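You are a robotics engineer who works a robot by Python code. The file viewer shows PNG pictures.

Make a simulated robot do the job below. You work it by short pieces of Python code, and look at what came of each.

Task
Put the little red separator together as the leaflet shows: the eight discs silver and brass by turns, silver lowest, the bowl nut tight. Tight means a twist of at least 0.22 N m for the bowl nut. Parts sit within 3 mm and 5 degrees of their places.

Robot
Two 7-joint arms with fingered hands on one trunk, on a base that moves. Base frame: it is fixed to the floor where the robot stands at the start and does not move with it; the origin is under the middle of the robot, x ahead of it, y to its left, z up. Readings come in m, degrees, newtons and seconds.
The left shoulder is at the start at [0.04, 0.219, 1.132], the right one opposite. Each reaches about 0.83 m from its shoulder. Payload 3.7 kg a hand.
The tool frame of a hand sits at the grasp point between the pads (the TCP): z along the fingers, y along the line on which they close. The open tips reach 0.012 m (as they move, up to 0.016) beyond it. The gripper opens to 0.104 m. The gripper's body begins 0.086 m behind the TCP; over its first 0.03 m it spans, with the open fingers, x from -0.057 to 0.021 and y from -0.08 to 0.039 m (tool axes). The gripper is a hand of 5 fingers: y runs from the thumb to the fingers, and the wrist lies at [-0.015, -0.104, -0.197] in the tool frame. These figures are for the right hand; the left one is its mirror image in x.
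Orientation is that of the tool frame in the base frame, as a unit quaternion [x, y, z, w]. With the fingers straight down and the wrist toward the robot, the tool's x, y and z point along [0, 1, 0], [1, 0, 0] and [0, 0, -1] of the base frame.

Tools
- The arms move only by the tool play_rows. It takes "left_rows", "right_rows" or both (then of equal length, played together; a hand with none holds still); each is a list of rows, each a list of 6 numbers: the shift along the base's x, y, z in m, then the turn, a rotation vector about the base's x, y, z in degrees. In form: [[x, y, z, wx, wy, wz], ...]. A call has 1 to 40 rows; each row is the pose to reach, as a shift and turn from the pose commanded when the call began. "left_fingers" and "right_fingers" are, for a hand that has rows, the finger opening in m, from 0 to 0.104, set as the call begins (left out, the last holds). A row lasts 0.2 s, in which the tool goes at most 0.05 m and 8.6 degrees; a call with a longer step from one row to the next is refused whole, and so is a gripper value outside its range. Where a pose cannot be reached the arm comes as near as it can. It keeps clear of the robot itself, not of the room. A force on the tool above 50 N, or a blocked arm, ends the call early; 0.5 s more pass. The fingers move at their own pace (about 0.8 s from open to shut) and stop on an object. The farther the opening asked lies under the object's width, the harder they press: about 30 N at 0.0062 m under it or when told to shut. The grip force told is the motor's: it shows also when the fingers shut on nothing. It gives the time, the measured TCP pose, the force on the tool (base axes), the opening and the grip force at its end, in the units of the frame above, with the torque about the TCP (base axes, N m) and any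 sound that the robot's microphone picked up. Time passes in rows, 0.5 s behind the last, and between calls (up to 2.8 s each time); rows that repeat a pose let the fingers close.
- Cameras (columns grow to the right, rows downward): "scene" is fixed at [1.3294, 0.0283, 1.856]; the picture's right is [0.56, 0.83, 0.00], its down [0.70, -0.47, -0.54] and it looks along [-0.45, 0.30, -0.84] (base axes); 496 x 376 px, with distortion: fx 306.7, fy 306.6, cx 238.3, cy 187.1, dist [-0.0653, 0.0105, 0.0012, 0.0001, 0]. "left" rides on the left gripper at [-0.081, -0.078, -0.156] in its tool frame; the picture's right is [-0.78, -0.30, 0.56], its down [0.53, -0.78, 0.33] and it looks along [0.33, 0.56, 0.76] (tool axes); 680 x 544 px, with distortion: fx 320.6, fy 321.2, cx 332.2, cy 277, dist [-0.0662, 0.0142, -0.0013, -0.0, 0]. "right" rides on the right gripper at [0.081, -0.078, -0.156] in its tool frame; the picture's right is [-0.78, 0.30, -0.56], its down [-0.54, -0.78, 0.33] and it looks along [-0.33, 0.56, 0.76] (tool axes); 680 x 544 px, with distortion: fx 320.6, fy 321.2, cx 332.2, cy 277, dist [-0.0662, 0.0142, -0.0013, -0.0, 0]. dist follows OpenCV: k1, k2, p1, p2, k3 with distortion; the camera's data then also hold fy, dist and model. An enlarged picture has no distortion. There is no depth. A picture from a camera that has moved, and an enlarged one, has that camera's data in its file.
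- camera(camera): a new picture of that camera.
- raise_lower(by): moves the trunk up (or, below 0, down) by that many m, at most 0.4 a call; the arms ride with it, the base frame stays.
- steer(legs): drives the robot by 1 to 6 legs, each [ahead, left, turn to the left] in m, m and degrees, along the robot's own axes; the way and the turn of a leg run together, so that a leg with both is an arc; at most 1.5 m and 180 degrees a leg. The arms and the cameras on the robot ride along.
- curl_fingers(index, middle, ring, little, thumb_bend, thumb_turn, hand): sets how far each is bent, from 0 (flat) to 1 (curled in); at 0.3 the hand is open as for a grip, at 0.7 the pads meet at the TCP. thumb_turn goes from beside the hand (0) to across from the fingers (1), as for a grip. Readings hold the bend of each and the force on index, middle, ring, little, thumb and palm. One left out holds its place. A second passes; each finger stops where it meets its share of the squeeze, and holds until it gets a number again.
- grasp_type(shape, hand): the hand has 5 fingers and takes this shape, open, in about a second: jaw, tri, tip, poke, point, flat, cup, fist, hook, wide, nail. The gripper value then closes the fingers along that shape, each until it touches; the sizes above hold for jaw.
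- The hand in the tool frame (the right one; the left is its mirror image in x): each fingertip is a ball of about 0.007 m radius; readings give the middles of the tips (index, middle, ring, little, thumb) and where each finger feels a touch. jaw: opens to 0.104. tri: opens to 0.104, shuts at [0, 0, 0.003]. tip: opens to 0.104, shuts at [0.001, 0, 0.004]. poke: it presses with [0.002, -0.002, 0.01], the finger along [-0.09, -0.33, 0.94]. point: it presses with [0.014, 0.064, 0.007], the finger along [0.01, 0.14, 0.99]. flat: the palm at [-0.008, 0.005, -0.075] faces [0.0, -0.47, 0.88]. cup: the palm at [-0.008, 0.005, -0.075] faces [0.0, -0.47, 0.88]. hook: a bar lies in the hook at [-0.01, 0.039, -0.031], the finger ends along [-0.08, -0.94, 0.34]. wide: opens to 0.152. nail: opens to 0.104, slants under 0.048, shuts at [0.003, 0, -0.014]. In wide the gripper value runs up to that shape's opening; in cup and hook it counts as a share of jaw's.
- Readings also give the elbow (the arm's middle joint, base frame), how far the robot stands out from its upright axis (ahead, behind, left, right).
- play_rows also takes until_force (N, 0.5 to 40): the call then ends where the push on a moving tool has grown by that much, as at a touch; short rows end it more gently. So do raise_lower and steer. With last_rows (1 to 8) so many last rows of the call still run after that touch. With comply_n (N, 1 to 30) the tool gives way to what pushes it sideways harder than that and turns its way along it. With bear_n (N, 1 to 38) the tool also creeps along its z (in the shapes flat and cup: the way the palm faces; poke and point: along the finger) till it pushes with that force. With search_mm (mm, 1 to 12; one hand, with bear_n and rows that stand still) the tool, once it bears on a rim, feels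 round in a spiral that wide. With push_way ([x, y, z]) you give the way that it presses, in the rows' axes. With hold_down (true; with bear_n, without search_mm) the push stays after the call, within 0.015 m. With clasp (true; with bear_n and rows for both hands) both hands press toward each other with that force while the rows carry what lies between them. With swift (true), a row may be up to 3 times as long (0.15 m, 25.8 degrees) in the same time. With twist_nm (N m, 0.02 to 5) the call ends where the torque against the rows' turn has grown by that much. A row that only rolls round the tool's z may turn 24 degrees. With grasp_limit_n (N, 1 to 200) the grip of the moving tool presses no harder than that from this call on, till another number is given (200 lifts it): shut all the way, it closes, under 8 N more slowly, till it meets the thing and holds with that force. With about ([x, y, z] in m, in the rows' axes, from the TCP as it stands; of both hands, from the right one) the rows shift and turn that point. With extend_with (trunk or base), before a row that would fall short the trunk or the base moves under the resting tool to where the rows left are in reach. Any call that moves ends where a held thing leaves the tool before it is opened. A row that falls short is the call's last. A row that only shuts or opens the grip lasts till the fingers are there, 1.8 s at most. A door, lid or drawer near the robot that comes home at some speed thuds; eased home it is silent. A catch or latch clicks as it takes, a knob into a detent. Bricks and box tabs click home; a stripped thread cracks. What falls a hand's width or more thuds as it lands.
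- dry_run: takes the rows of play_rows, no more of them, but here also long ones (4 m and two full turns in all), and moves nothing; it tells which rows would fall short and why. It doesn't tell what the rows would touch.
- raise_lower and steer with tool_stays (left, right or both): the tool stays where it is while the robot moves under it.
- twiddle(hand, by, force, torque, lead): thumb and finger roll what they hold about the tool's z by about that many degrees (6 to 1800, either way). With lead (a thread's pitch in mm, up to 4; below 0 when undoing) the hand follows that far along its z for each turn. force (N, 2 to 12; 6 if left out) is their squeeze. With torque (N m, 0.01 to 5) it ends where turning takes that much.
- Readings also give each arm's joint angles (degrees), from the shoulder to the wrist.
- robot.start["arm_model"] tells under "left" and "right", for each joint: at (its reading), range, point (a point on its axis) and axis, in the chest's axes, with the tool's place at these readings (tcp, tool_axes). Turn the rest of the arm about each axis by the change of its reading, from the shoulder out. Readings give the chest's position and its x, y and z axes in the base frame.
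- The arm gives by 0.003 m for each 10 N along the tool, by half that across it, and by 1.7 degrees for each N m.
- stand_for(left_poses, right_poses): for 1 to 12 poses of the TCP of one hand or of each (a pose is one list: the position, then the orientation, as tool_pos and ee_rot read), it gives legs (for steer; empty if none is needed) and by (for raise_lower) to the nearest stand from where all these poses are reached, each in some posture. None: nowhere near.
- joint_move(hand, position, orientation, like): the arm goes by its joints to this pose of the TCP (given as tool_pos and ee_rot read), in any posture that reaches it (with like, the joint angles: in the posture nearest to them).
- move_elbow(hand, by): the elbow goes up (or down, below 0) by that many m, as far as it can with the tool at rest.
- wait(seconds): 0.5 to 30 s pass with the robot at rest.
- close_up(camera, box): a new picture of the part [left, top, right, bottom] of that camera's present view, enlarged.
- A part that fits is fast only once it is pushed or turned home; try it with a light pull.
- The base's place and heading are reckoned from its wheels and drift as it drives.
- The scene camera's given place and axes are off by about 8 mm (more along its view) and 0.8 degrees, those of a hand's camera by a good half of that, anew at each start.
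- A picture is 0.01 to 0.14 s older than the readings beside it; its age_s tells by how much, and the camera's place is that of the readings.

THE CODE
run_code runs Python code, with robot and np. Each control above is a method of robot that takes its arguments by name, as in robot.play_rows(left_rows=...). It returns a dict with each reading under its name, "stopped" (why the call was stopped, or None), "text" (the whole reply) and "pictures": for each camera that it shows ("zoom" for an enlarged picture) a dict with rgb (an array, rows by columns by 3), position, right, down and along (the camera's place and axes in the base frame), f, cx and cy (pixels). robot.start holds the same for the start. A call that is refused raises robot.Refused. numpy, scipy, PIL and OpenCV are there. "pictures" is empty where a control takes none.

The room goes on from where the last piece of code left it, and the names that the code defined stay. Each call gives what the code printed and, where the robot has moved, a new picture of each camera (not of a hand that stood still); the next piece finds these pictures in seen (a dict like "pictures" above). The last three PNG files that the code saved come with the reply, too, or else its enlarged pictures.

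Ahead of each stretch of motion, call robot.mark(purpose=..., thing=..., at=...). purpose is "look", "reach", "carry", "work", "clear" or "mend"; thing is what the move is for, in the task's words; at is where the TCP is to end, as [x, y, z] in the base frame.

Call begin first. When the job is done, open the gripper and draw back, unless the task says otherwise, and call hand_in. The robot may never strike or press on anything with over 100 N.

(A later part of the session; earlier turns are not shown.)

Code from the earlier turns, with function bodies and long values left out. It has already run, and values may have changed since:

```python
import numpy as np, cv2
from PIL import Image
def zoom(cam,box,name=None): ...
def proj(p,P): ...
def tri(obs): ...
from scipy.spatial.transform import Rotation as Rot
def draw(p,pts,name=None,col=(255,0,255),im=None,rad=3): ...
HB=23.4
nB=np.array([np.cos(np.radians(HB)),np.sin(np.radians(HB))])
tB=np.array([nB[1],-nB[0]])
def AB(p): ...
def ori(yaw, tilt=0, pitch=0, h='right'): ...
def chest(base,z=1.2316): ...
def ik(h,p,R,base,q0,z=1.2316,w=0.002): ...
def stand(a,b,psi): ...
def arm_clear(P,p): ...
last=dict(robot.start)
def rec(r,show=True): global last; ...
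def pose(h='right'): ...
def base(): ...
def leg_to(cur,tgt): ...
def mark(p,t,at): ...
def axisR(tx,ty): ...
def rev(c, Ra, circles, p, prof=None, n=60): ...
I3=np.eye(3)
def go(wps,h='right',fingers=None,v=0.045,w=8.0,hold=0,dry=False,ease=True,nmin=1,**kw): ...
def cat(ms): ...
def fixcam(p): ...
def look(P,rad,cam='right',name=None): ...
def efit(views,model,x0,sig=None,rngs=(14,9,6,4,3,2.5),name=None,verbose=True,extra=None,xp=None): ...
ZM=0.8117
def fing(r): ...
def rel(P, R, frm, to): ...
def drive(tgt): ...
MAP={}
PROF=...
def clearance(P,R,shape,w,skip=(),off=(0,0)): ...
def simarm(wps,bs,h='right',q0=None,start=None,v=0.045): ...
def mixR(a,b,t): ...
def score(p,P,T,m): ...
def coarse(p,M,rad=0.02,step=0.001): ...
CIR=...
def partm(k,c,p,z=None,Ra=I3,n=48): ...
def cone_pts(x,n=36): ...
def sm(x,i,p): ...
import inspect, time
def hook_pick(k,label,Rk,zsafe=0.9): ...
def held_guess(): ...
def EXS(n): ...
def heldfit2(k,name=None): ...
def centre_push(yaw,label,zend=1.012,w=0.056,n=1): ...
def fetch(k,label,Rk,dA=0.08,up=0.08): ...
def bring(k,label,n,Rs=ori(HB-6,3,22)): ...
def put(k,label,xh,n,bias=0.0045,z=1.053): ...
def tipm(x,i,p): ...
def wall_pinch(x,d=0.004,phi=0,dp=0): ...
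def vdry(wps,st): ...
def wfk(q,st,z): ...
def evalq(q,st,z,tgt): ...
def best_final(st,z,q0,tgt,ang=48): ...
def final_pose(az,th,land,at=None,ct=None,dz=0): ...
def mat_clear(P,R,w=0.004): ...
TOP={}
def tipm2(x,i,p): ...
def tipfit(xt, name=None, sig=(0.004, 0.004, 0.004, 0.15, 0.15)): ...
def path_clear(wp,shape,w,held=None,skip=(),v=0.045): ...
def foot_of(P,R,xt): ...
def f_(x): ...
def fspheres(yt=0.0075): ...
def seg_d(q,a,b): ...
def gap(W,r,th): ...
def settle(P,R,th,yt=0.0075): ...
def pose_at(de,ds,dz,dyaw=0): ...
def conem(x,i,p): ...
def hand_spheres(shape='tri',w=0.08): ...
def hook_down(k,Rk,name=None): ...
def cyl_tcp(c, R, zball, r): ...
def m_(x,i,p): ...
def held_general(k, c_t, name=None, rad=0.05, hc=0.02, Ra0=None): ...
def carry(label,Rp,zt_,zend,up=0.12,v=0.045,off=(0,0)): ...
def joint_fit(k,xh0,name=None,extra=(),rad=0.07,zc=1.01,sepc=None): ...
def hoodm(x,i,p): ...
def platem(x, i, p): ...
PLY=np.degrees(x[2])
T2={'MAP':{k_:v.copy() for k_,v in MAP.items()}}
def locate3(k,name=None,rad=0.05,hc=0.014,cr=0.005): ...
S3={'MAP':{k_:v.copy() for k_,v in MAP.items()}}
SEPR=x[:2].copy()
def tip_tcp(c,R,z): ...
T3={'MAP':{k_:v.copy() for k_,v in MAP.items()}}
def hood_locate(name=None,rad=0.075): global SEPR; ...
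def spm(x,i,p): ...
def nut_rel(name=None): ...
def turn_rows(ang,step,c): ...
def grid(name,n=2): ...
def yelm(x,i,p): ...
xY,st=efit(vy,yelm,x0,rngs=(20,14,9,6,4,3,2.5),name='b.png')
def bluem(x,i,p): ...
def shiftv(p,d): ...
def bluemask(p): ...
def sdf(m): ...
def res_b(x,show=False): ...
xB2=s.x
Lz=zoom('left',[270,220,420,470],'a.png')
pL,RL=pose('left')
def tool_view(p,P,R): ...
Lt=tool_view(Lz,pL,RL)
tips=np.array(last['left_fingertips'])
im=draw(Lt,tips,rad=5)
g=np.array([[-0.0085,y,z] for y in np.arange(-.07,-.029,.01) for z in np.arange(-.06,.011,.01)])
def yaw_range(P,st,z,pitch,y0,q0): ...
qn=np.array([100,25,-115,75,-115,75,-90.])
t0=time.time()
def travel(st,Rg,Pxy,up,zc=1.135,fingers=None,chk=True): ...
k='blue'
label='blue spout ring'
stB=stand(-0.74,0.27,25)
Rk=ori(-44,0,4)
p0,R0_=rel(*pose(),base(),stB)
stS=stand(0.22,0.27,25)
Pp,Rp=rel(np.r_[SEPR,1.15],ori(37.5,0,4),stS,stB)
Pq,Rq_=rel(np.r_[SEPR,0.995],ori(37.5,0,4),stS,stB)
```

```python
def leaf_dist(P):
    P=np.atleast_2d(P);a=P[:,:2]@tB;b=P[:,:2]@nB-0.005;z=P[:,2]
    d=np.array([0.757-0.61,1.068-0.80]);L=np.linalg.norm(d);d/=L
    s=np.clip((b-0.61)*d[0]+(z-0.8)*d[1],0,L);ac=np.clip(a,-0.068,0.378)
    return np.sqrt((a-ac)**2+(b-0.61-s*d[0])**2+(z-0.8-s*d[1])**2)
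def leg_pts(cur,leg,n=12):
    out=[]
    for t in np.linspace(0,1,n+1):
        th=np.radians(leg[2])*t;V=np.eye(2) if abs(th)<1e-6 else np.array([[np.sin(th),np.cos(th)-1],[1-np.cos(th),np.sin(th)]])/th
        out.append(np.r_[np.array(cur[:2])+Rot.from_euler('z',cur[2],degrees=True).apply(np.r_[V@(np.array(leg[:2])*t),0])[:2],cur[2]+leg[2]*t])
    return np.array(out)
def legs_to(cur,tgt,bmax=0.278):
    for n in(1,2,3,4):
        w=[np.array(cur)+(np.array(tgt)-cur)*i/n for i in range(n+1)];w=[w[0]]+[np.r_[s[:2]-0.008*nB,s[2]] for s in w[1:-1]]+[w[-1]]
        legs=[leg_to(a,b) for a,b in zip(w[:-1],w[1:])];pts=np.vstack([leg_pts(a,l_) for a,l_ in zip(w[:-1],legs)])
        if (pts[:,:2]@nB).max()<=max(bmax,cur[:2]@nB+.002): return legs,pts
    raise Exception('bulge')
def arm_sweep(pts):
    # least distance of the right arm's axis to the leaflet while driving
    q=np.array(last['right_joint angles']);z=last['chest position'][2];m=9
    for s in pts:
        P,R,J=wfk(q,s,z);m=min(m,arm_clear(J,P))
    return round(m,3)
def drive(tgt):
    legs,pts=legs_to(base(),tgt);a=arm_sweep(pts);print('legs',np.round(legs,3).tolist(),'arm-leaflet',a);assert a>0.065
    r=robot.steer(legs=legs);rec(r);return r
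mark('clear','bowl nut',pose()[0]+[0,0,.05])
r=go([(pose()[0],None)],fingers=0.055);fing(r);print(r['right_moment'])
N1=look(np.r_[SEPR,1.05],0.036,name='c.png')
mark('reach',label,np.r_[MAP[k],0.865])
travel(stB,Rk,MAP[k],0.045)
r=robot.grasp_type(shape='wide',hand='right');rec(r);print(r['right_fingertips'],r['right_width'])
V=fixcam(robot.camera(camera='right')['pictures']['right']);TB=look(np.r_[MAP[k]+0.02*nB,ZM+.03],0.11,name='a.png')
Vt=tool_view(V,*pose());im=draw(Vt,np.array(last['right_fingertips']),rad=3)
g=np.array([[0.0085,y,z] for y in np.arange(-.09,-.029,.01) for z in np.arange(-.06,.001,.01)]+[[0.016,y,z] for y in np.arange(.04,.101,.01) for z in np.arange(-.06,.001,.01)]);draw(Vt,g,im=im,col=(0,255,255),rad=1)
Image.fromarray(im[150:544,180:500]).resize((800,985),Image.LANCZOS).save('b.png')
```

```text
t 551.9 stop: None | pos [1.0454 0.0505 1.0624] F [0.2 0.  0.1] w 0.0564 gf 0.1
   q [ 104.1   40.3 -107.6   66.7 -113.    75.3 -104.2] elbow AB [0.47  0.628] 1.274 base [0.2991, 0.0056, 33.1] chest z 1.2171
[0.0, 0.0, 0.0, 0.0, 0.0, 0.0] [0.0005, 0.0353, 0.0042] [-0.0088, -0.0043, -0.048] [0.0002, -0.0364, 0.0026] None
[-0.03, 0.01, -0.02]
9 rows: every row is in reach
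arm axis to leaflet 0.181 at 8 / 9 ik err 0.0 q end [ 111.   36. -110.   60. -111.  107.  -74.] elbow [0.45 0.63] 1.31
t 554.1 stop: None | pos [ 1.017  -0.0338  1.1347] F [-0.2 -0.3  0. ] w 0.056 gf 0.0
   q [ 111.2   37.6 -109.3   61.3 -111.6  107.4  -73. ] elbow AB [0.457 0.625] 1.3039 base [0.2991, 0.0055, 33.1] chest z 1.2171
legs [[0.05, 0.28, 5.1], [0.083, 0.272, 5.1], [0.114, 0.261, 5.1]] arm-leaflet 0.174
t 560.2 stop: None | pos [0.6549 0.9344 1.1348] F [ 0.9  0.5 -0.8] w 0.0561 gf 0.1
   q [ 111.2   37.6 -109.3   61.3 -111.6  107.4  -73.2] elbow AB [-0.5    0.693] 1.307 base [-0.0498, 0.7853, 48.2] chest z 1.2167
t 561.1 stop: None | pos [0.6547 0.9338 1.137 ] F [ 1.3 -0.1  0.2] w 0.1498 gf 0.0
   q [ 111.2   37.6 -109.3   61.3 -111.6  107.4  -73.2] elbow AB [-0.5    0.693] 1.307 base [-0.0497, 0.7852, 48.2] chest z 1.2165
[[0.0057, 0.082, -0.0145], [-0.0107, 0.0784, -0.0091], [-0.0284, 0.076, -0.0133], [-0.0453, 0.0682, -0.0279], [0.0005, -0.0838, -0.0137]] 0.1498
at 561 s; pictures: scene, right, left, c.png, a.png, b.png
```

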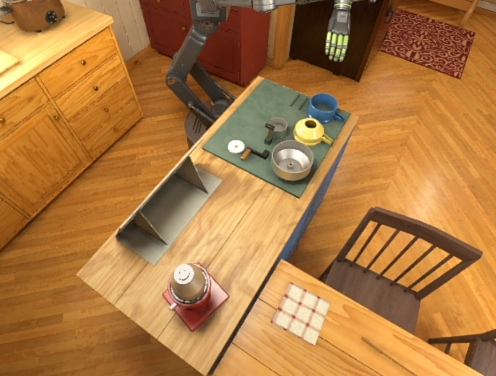

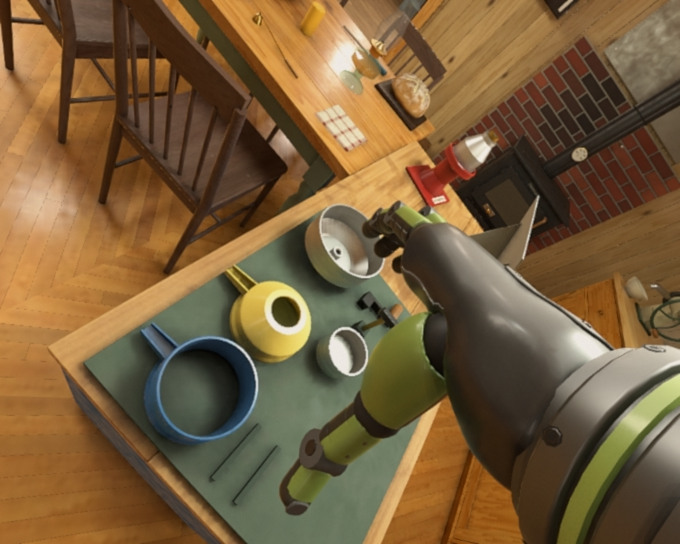

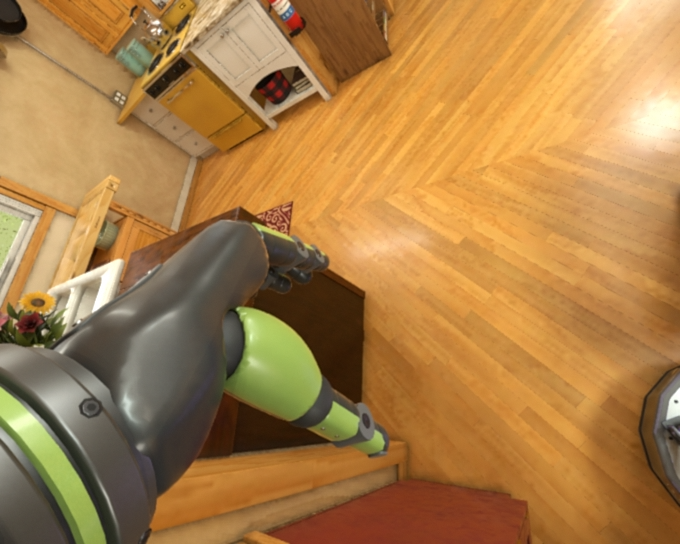

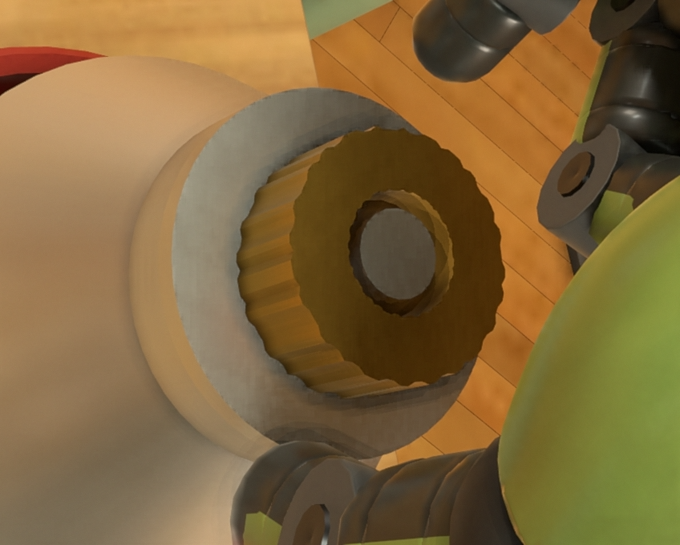

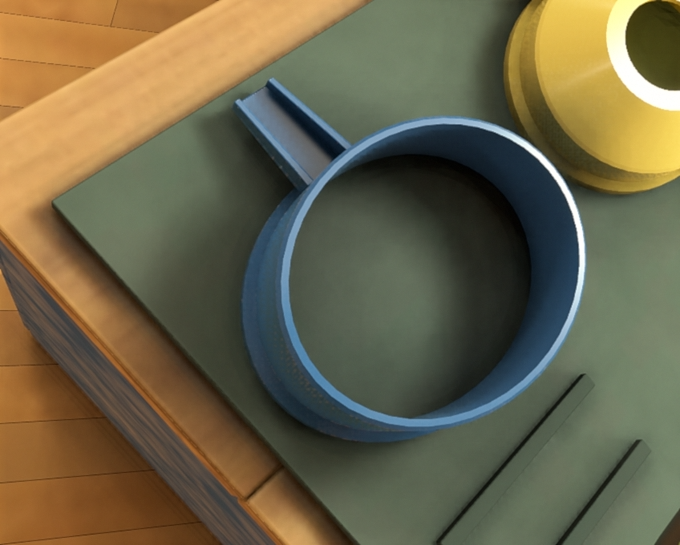

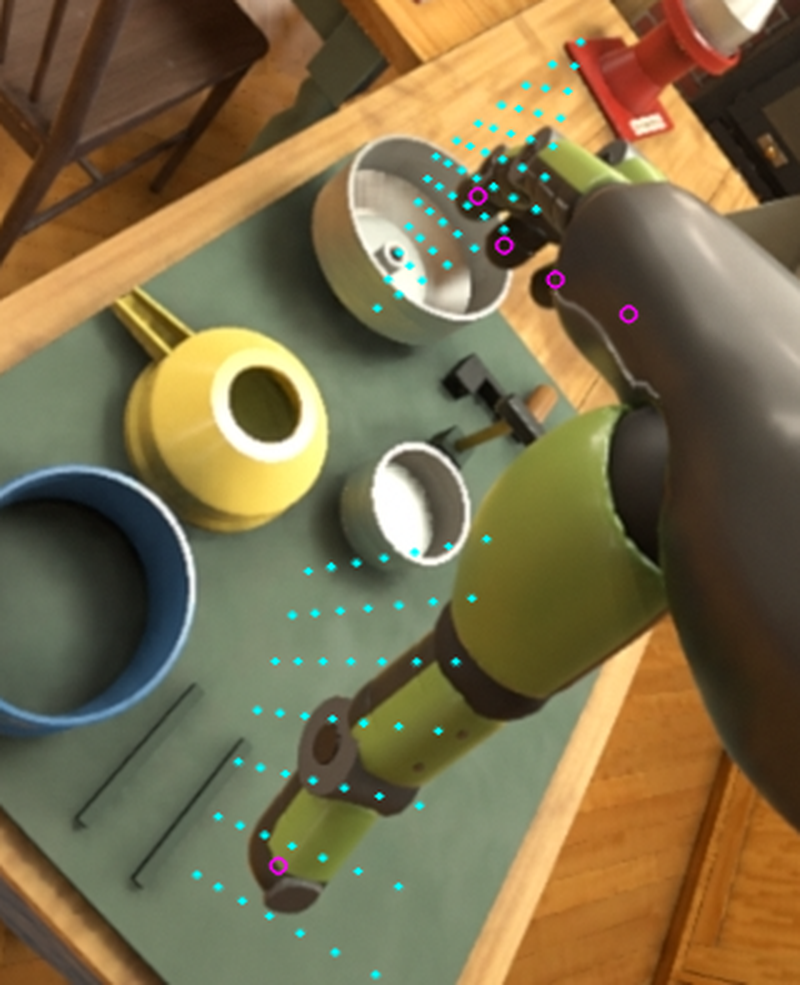

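```python
TY=look(np.r_[MAP['yellow']+0.02*nB,ZM+.03],0.11);N2=look(np.r_[SEPR,1.0],0.09,name='c.png')
CIR['blue']=([(0.0612,0.0652,'far'),(0.0572,0.066,'all'),(0.066,0.0003,'near')],None)
CIR['yellow']=([(0.0665,0.0003,'near'),(0.0627,0.0298,'vis'),(0.0364,0.0604,'all'),(0.0259,0.0604,'all')],[(.0662,0),(.0662,.006),(.0624,.01),(.0624,.0298),(.0361,.0601)])
def lines(segs,n=14):
    t=np.linspace(0.06,0.94,n)[:,None];P=[];T=[]
    for a,b in segs: a,b=np.array(a,float),np.array(b,float);P.append(a*(1-t)+b*t);T.append(np.tile((b-a)/np.linalg.norm(b-a),(n,1)))
    return np.vstack(P),np.vstack(T),np.ones(n*len(segs),bool)
def xf(M,R,c): return M[0]@R.T+c,M[1]@R.T,M[2]
def Rz(a): return Rot.from_euler('z',a).as_matrix()
x0=np.r_[MAP['blue'],ZM];x0[:2]+=coarse(TB,partm('blue',x0,TB),0.02,0.001)
def bm(x,i,p):
    return rev(np.r_[x[4+2*i:6+2*i],ZM],I3,[(x[0],x[2]-.0008,'far'),(x[1],x[2],'all'),(x[3],0.0003,'near')],p,n=72)
vb=[TB,T2['blue'],S3['blue'],TOP['blue']]
x,st=efit(vb,bm,np.r_[.0612,.0572,.066,.066,x0[:2],xB2[5:11]],rngs=(4,3,2.5),name='a.png');grid('a.png');xB3=x
CIR['blue']=([(x[0],x[2]-.0008,'far'),(x[1],x[2],'all'),(x[3],0.0003,'near')],None);MAP['blue']=x[4:6].copy()
Bv=[shiftv(p,x[4+2*i:6+2*i]) for i,p in enumerate(vb)]
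a,e1=tri([(Bv[0],237,102),(Bv[1],441,85)]);b,e2=tri([(Bv[0],273,80),(Bv[1],473,93)]);m=(a+b)/2;print('blue tip',a,b,e1,e2,np.hypot(*m[:2]),np.degrees(np.arctan2(m[1],m[0])))
Image.fromarray(np.hstack([cv2.resize(TB['rgb'][60:210,215:365],(600,600),interpolation=cv2.INTER_CUBIC),cv2.resize(TY['rgb'],(750,600),interpolation=cv2.INTER_CUBIC)])).save('b.png')
```

```text
fit [0.0611 0.0578 0.0669 0.066  0.6587 0.931  0.6526 0.9393 0.6527 0.9387 0.6616 0.934 ] [(123, 139, 0.64), (126, 141, 0.32), (131, 142, 0.35), (129, 140, 0.4)]
blue tip [0.0972 0.051  0.0176] [0.1026 0.0361 0.0211] [0.0003, 0.0003] [0.0002, 0.0002] 0.10898761543582286 23.543464593922405
at 561 s; pictures: c.png, a.png, b.png
```

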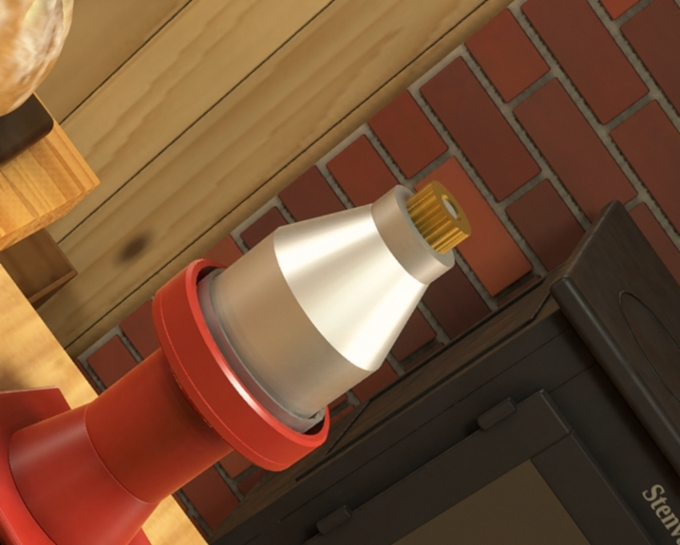

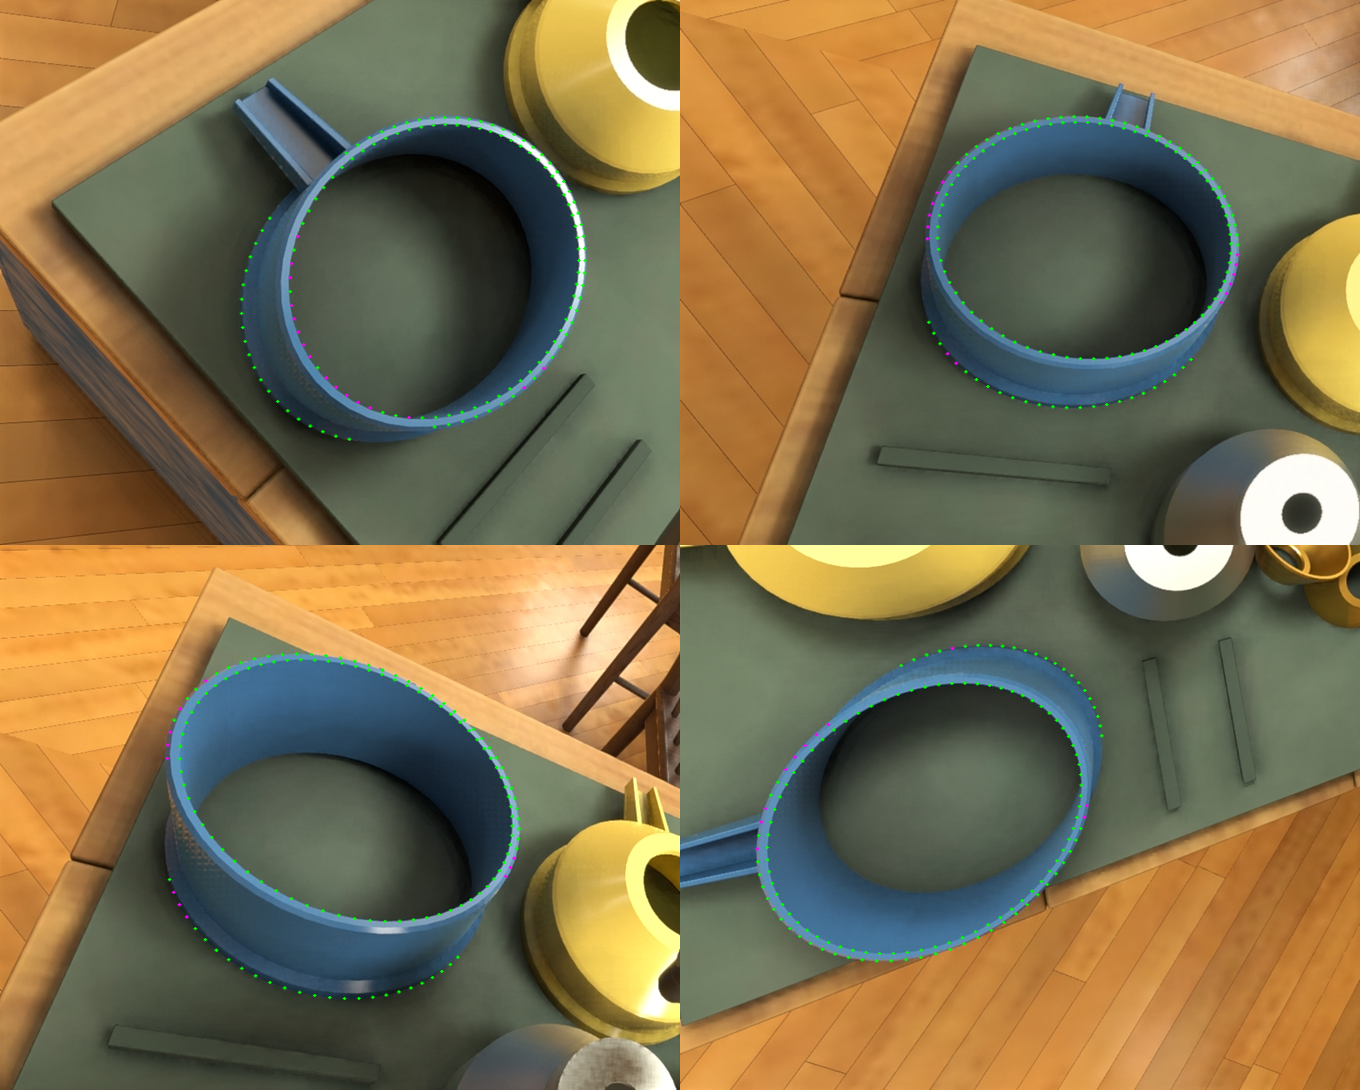

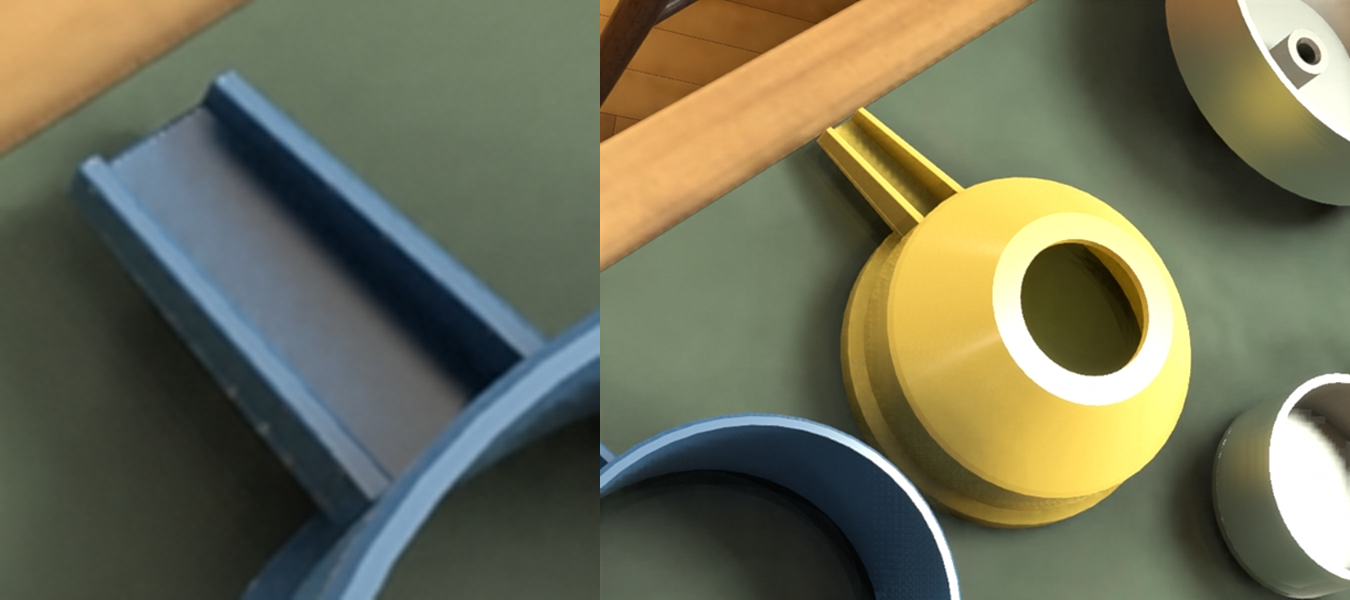

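```python
BAZ=23.5;BH=0.0669
def rim_pose(c,zb,phi,pitch=-22,r=0.0608,h=BH-0.0088):
    return np.r_[np.array(c[:2])+r*np.array([np.cos(np.radians(phi)),np.sin(np.radians(phi))]),zb+h],ori(phi,0,pitch)
x,st=locate3('yellow',None,0.085,0.03,0.012)
for phi in(-35,-50,-65,-85,-100):
    Pk,Rk=rim_pose(MAP['blue'],ZM,phi);Pq,Rq_=rim_pose(SEPR,0.946,phi+PLY+95-BAZ)
    for stS in(stand(0.22,0.272,40),stand(0.32,0.272,45)):
        way=[(Pk+[0,0,.04],Rk),(Pk,Rk),(Pk+[0,0,.15],Rk),rel(Pq+[0,0,.135],Rq_,stS,base()),rel(Pq,Rq_,stS,base())]
        print(phi,clearance(Pk,Rk,'tri',0.024,skip=('blue',)),vdry(way,base())[:150])
Image.fromarray(TY['rgb'][:100,:100]).save('a.png')
```

```text
yellow [0.7254 0.7904 0.813 ] [-0.0011 -0.0086] [(157, 163, 0.3)]
-35 (np.float64(0.0207), 'yellow') right hand would fall short: row 4, 5 (row 4: joint 7 at its end (1 is at the shoulder); short by 0.019 m and 7.0 degrees; another posture of the arm 
-35 (np.float64(0.0207), 'yellow') every row is in reach
-50 (np.float64(0.0085), 'yellow') every row is in reach
-50 (np.float64(0.0085), 'yellow') every row is in reach
-65 (np.float64(0.0056), 'yellow') every row is in reach
-65 (np.float64(0.0056), 'yellow') every row is in reach
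-85 (np.float64(0.0124), 'yellow') every row is in reach
-85 (np.float64(0.0124), 'yellow') every row is in reach
-100 (np.float64(0.0268), 'yellow') every row is in reach
-100 (np.float64(0.0268), 'yellow') every row is in reach
at 561 s; pictures: scene, a.png
```

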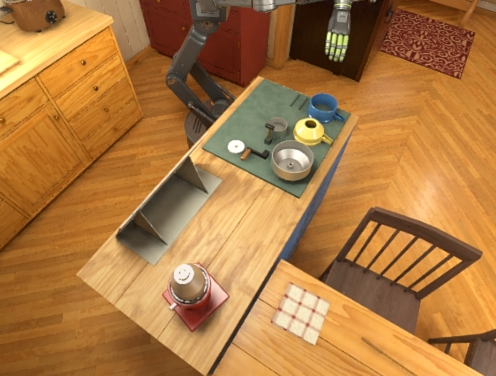

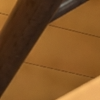

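```python
phi=-96;k='blue';Pk,Rk=rim_pose(MAP[k],ZM,phi);mark('reach',label,Pk)
r=robot.grasp_type(shape='tri',hand='right');rec(r)
wp=[(Pk+[0,0,.10],mixR(pose()[1],Rk,.85)),(Pk+[0,0,.03],Rk)];assert go(wp,dry=True);path_clear(wp,'tri',0.03)
r=go(wp,fingers=0.024,grasp_limit_n=10);fing(r)
x,st=locate3(k,'a.png',0.085,0.035,0.008)
```

```text
t 562.0 stop: None | pos [0.6546 0.934  1.1371] F [ 0.7 -0.3 -0.2] w 0.0976 gf 0.1
   q [ 111.2   37.6 -109.3   61.3 -111.6  107.4  -73.2] elbow AB [-0.5    0.693] 1.307 base [-0.0497, 0.7852, 48.2] chest z 1.2165
10 rows: every row is in reach
hand (np.float64(0.014), 'blue') mat 0.0689 held (9, '')
t 564.9 stop: None | pos [0.6508 0.8681 0.898 ] F [-0.7 -0.1  0.4] w 0.0247 gf 0.0
   q [ 83.8  51.1 -99.2  57.7 -93.1  89.3 -28.1] elbow AB [-0.434  0.687] 1.1928 base [-0.0497, 0.7852, 48.2] chest z 1.2165
[0.1, 0.0, 0.0, 0.0, 0.0, 0.0] [0.0086, 0.0189, 0.0038] [-0.0085, 0.0194, 0.0034] [0.0004, -0.0208, 0.0031] None
blue [0.6562 0.9319 0.8113] [-0.0025  0.0009] [(69, 92, 0.36)]
at 565 s; pictures: scene, right, a.png
```

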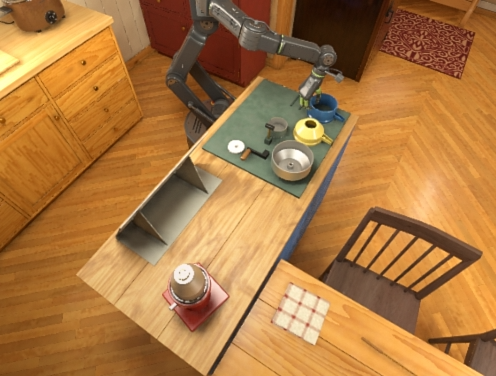

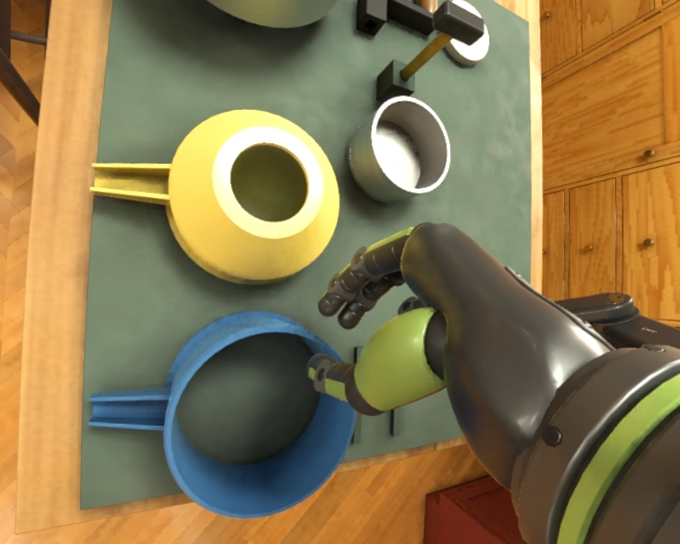

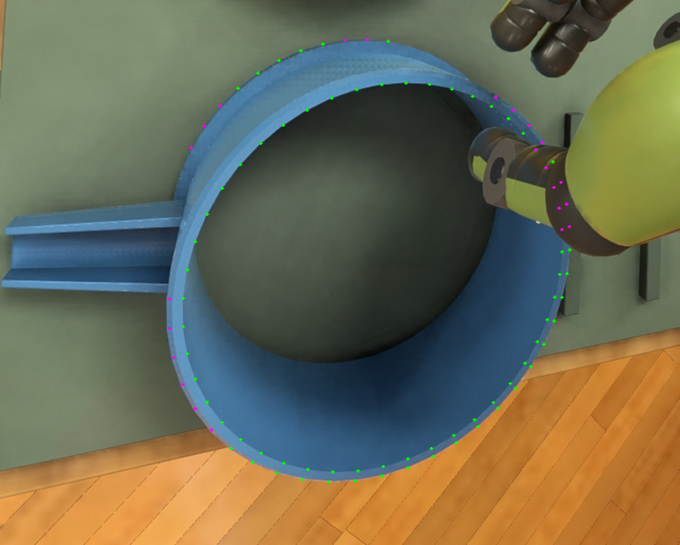

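```python
B5=look(np.r_[MAP['blue']+0.02*nB,ZM+.035],0.10);Y5=look(np.r_[MAP['yellow']+0.02*nB,ZM+.03],0.10,name='c.png');C5=look(np.r_[MAP['cup'],ZM+.025],0.07);M5={k_:v.copy() for k_,v in MAP.items()}
Pk,Rk=rim_pose(MAP[k],0.5*(ZM+x[2]),phi)
r=go([(Pk+[0,0,.012],Rk),(Pk,Rk)],v=0.010);assert not r['stopped']
r=go([(pose()[0],None)],fingers=0.0,grasp_limit_n=10);fing(r)
SP={'blue':[0.0108,0.0092,0.030,0.019],'yellow':[0.0108,0.0092,0.026,0.015]}
def spoutm(k,par=None):
    w0,w1,h0,h1=SP[k] if par is None else par
    return lines([((0.066,s*w0,h0),(0.109,s*w1,h1)) for s in(1,-1)]+[((0.066,s*(w0-.0022),h0),(0.109,s*(w1-.0022),h1)) for s in(1,-1)],10)
def spm_(k,x,p,par=None):
    Ra=axisR(x[3],x[4]);return cat([rev(x[:3],Ra,CIR[k][0],p,CIR[k][1],n=72),xf(spoutm(k,par),Ra@Rz(x[5]),x[:3])])
def fit_sp(k,x0,name=None,rad=0.095,hc=0.035,sig=(1,1,.003,.1,.1,.2),rngs=(14,9,6,4,3,2.5),z_=None):
    x0=np.array(x0,float);z_=look(x0[:3]+axisR(*x0[3:5])@Rz(x0[5])@[0.02,0,hc],rad) if z_ is None else z_
    x,st=efit([z_],lambda x,i,p:spm_(k,x,p),x0,sig=sig,rngs=rngs,name=name,verbose=False)
    print(k,x[:3],'tilt',np.degrees(x[3:5]).round(1),'az',np.degrees(x[5]).round(1),st);return x,st
xb_,st=fit_sp(k,np.r_[MAP[k],ZM,0,0,np.radians(BAZ)],'a.png')
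```

```text
t 566.4 stop: None | pos [0.651  0.8738 0.8695] F [-0.3  0.1 -0.1] w 0.0249 gf 0.1
   q [ 80.5  48.9 -99.3  54.5 -93.1  86.2 -28.7] elbow AB [-0.446  0.693] 1.1761 base [-0.0497, 0.7852, 48.2] chest z 1.2165
t 567.9 stop: None | pos [0.6512 0.8736 0.8693] F [ 0.7 -0.5  0.1] w 0.0006 gf 10.3
   q [ 80.5  48.8 -99.3  54.4 -93.1  86.2 -28.7] elbow AB [-0.446  0.693] 1.1761 base [-0.0497, 0.7852, 48.2] chest z 1.2165
[3.8, 3.2, 0.0, 0.0, 6.9, 0.2] [0.01, 0.0037, 0.004] [-0.0087, 0.0052, 0.0033] [-0.0001, -0.0098, 0.0035] [[0.0074, -0.0008, 0.0061], [-0.0046, 0.0016, 0.0108], None, None, [-0.0001, -0.0059, -0.0021]]
blue [0.657  0.9375 0.8136] tilt [ 4.6 -1.4] az 20.6 [(79, 180, 0.45)]
at 568 s; pictures: scene, right, c.png, a.png
```

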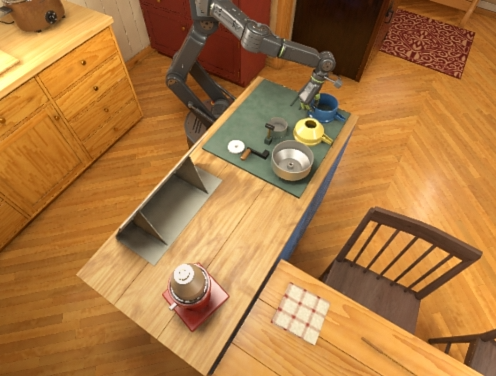

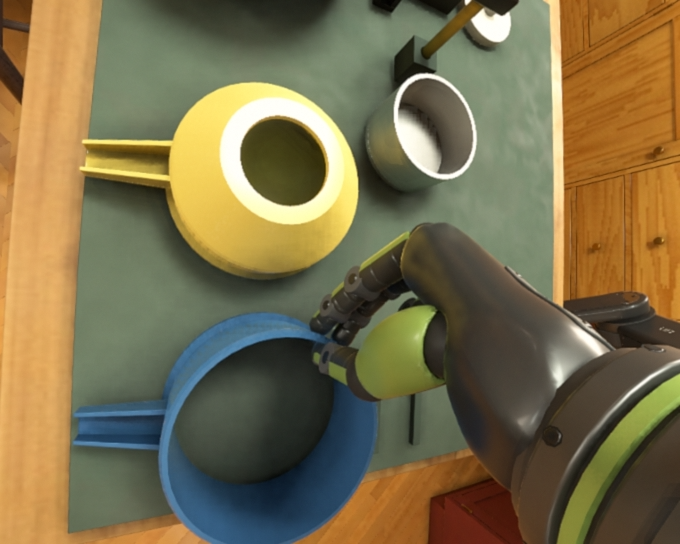

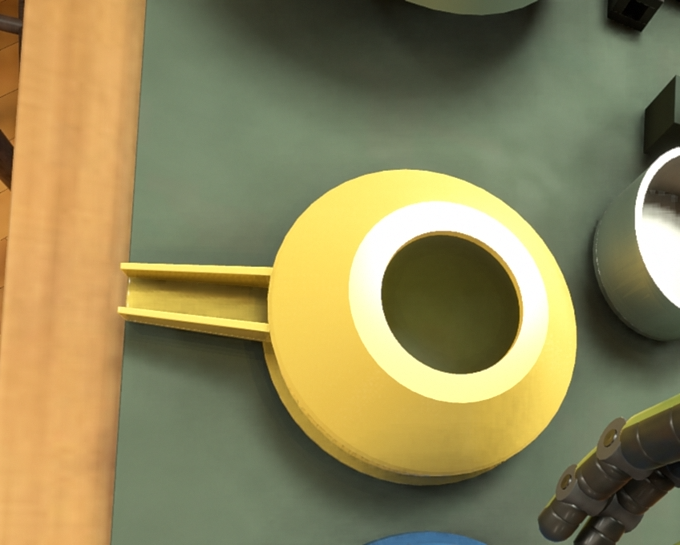

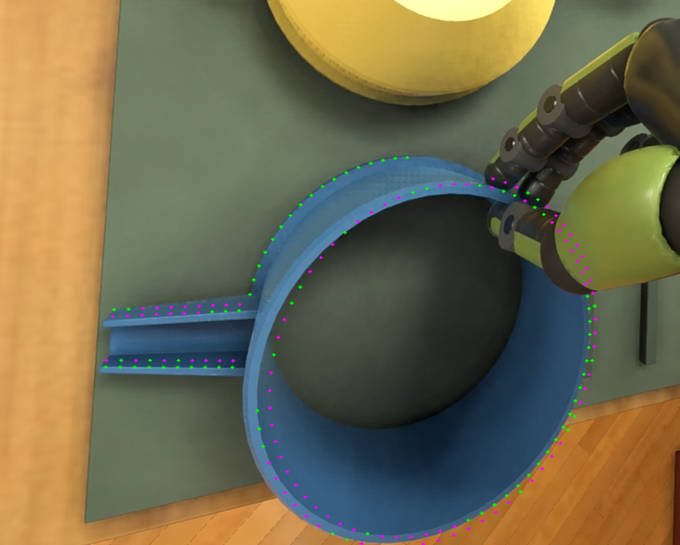

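```python
def fit_spout_par(k,vs,cs,name):
    def m(x,i,p): return spm_(k,np.r_[x[5+3*i:8+3*i],0,0,x[4]],p,x[:4])
    best=None
    for dh in(-.003,0,.003):
        x0=np.r_[np.array(SP[k])+[0,0,dh,dh],np.radians(23.5),np.ravel([np.r_[c,ZM] for c in cs])]
        x,st=efit(vs,m,x0,sig=[1,1,1,1,1]+[1,1,.001]*len(vs),rngs=(5,4,3,2.5),verbose=False);s=sum(a[0] for a in st)
        if best is None or s>best[0]:best=(s,x)
    x,st=efit(vs,m,best[1],sig=[1,1,1,1,1]+[1,1,.001]*len(vs),rngs=(2.5,),name=name);grid(name);print(np.degrees(x[4]));SP[k]=list(x[:4]);return x
xs=fit_spout_par('blue',[B5,TB],[M5['blue'],xB3[4:6]],'b.png');BAZ=np.degrees(xs[4])
yc=[]
for p in(Y5,TY,T2['yellow'],T3['yellow']):
    c=MAP['yellow'].copy();c+=coarse(p,partm('yellow',c,p),0.016,0.001);c,st=efit([p],lambda x,i,p:partm('yellow',x,p),c,rngs=(5,3),verbose=False);yc.append(c)
xy_=fit_spout_par('yellow',[Y5,TY,T2['yellow'],T3['yellow']],yc,'c.png');YAZ=np.degrees(xy_[4]);MAP['yellow']=xy_[5:7].copy()
def fit_sp_multi(k,x0,name=None,piv=None,axis=None,tilts=(0,),**kw):
    x0=np.array(x0,float);z_=look(x0[:3]+axisR(*x0[3:5])@Rz(x0[5])@[0.02,0,0.035],kw.pop('rad',0.095));c=[]
    for t in tilts:
      for t2 in(-2,0,2):
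        x=x0.copy()
        if piv is not None:
            rv=np.radians(t)*axis+np.radians(t2)*np.cross([0,0,1],axis);x[3:5]+=rv[:2];x[:3]=piv+Rot.from_rotvec(rv).apply(x0[:3]-piv)
        M=spm_(k,x,z_);d=coarse(z_,M,0.003,0.001);x[:2]+=d;c.append((score(z_,M[0]+np.r_[d,0],M[1],M[2]),x))
    best=None
    for s_,x in sorted(c,key=lambda a:-a[0])[:5]:
        x,st=efit([z_],lambda x,i,p:spm_(k,x,p),x,sig=[1,1,.003,.1,.1,.2],rngs=(7,5,3,2.5),verbose=False)
        if best is None or st[0][0]>best[1][0][0]:best=(x,st)
    return fit_sp(k,best[0],name,rngs=(2.5,),z_=z_)
p_,R_=pose();xb_,st=fit_sp_multi('blue',np.r_[xs[5:7],ZM,0,0,np.radians(BAZ)],'a.png',p_,R_[:,0],(-4,-2,0,2,4,6,8))
```

```text
fit [0.0115 0.009  0.0314 0.019  0.4067 0.6562 0.932  0.811  0.6587 0.9317 0.8133] [(146, 180, 0.42), (163, 179, 0.39)]
23.30075541743188
fit [0.0115 0.0091 0.0266 0.0154 0.4127 0.7222 0.7931 0.8134 0.7255 0.7903 0.8128 0.7222 0.8009 0.8107 0.7256 0.8034 0.8122] [(246, 267, 0.32), (265, 285, 0.31), (256, 284, 0.39), (269, 286, 0.33)]
23.644178347754895
blue [0.6571 0.9364 0.811 ] tilt [-0.1  0. ] az 23.6 [(148, 180, 0.42)]
at 568 s; pictures: b.png, c.png, a.png
```

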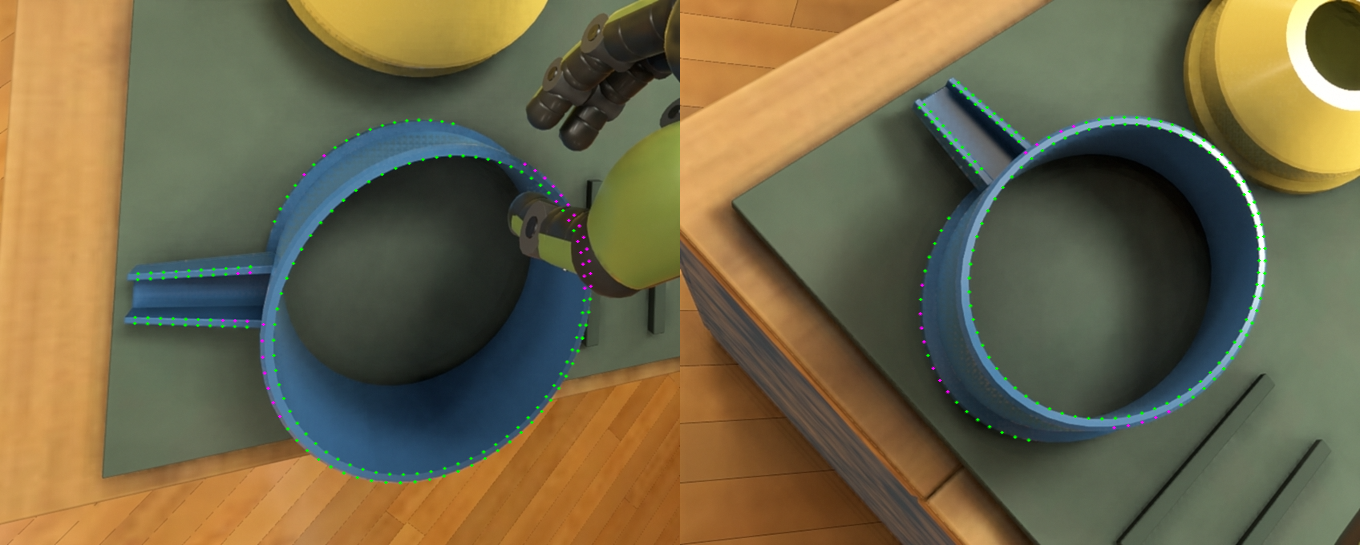

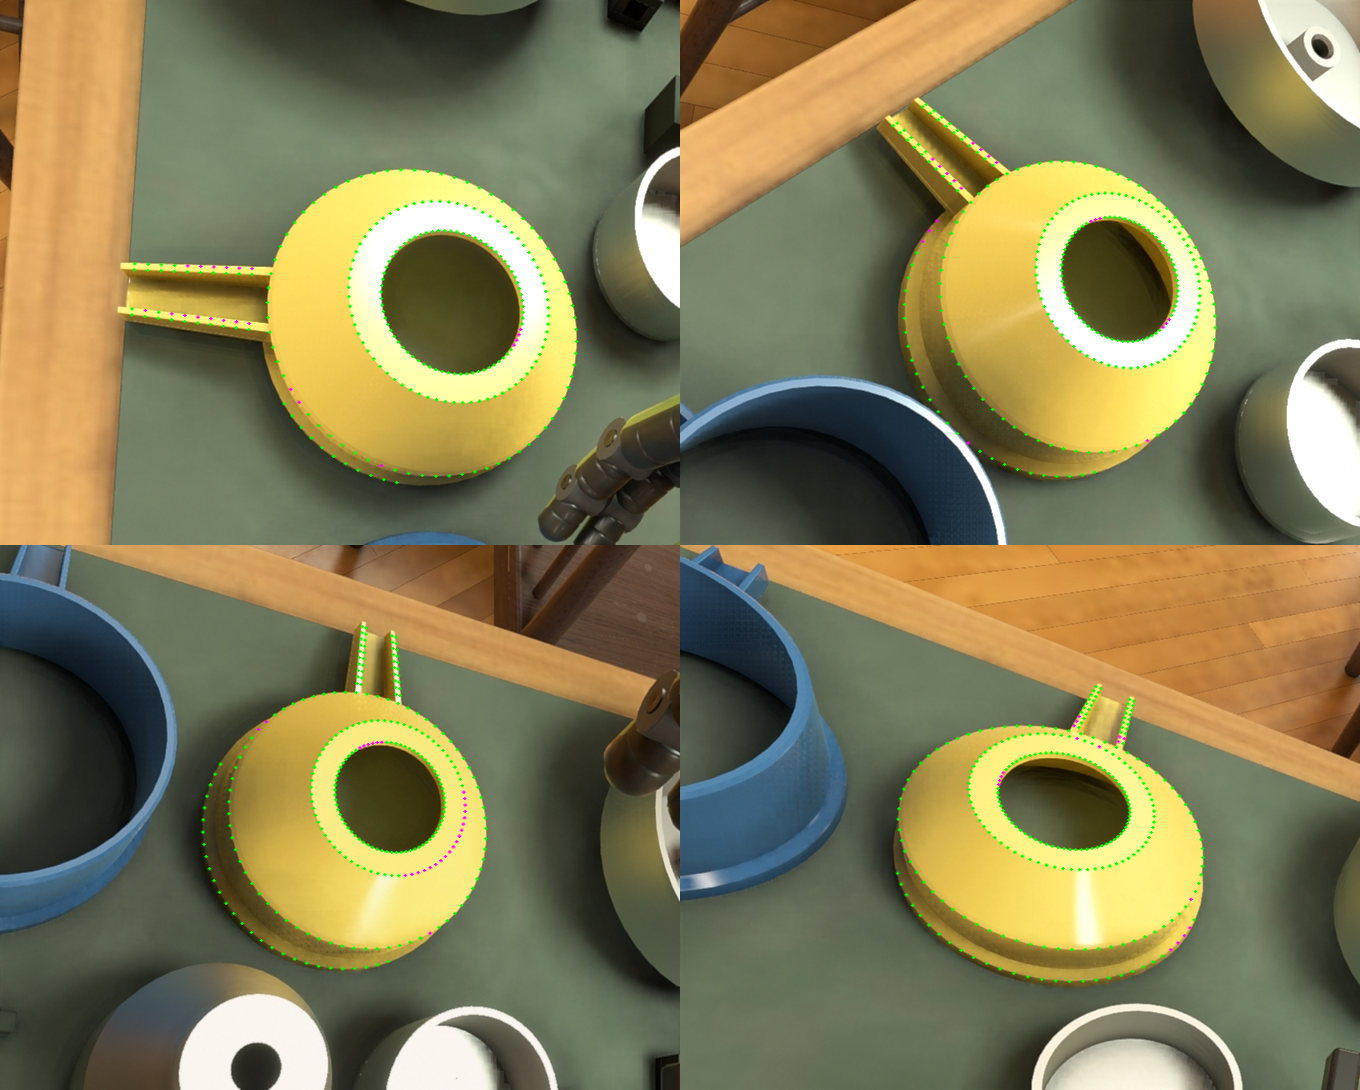

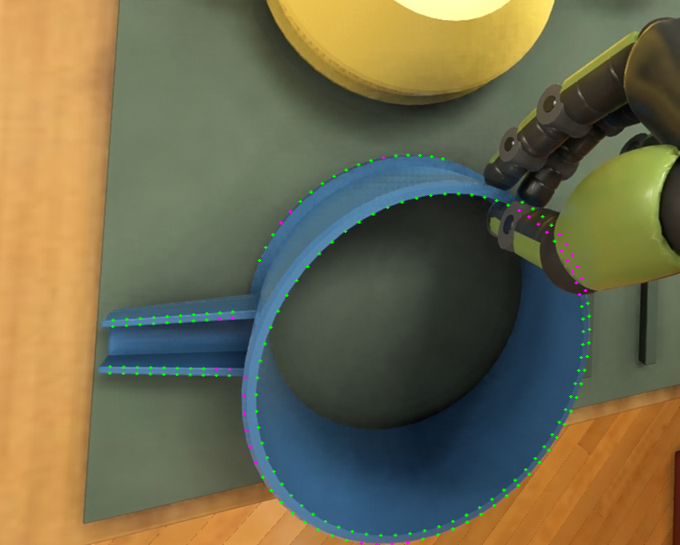

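```python
Pq,Rq_=rim_pose(SEPR,0.946,phi+PLY+95-BAZ);mark('carry',label,Pq)
p0,R0_=pose();r=go([(p0+[0,0,.03],R0_)],v=0.012);fing(r);print(r['right_moment'])
def carry_x(x,frm,to):
    # the held part's pose, moved with the tool from pose frm to pose to
    D=to[1]@frm[1].T;M=D@axisR(x[3],x[4])@Rz(x[5]);a=M[:,2];v=np.cross([0,0,1],a);s_=np.linalg.norm(v);rv=v/s_*np.arctan2(s_,a[2]) if s_>1e-9 else v
    N=Rot.from_rotvec(rv).as_matrix().T@M;return np.r_[to[0]+D@(x[:3]-frm[0]),rv[:2],np.arctan2(N[1,0],N[0,0])]
p_,R_=pose();xb_,st=fit_sp_multi('blue',carry_x(xb_,(p0,R0_),(p_,R_)),'a.png',p_,R_[:,0],(-16,-13,-10,-8,-6,-4,-2,0,2,4,6,8,10,13,16));fr=pose()
```

```text
t 569.2 stop: None | pos [0.6513 0.8732 0.8994] F [-0.1 -0.6 -1.2] w 0.0003 gf 10.4
   q [ 83.7  50.5 -98.7  57.  -93.1  89.7 -28.4] elbow AB [-0.438  0.688] 1.1907 base [-0.0497, 0.7852, 48.2] chest z 1.2165
[4.5, 5.6, 0.0, 0.0, 9.3, 0.0] [0.0094, 0.0031, 0.0044] [-0.0078, 0.0046, 0.0048] [-0.0001, -0.0098, 0.0035] [[0.0074, -0.001, 0.0057], [-0.0042, 0.0027, 0.0109], None, None, [0.0004, -0.0055, -0.0022]]
[-0.12, -0.01, -0.02]
blue [0.6559 0.9376 0.8418] tilt [ 0.8 -1.2] az 24.7 [(125, 180, 0.38)]
at 569 s; pictures: scene, right, a.png
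```

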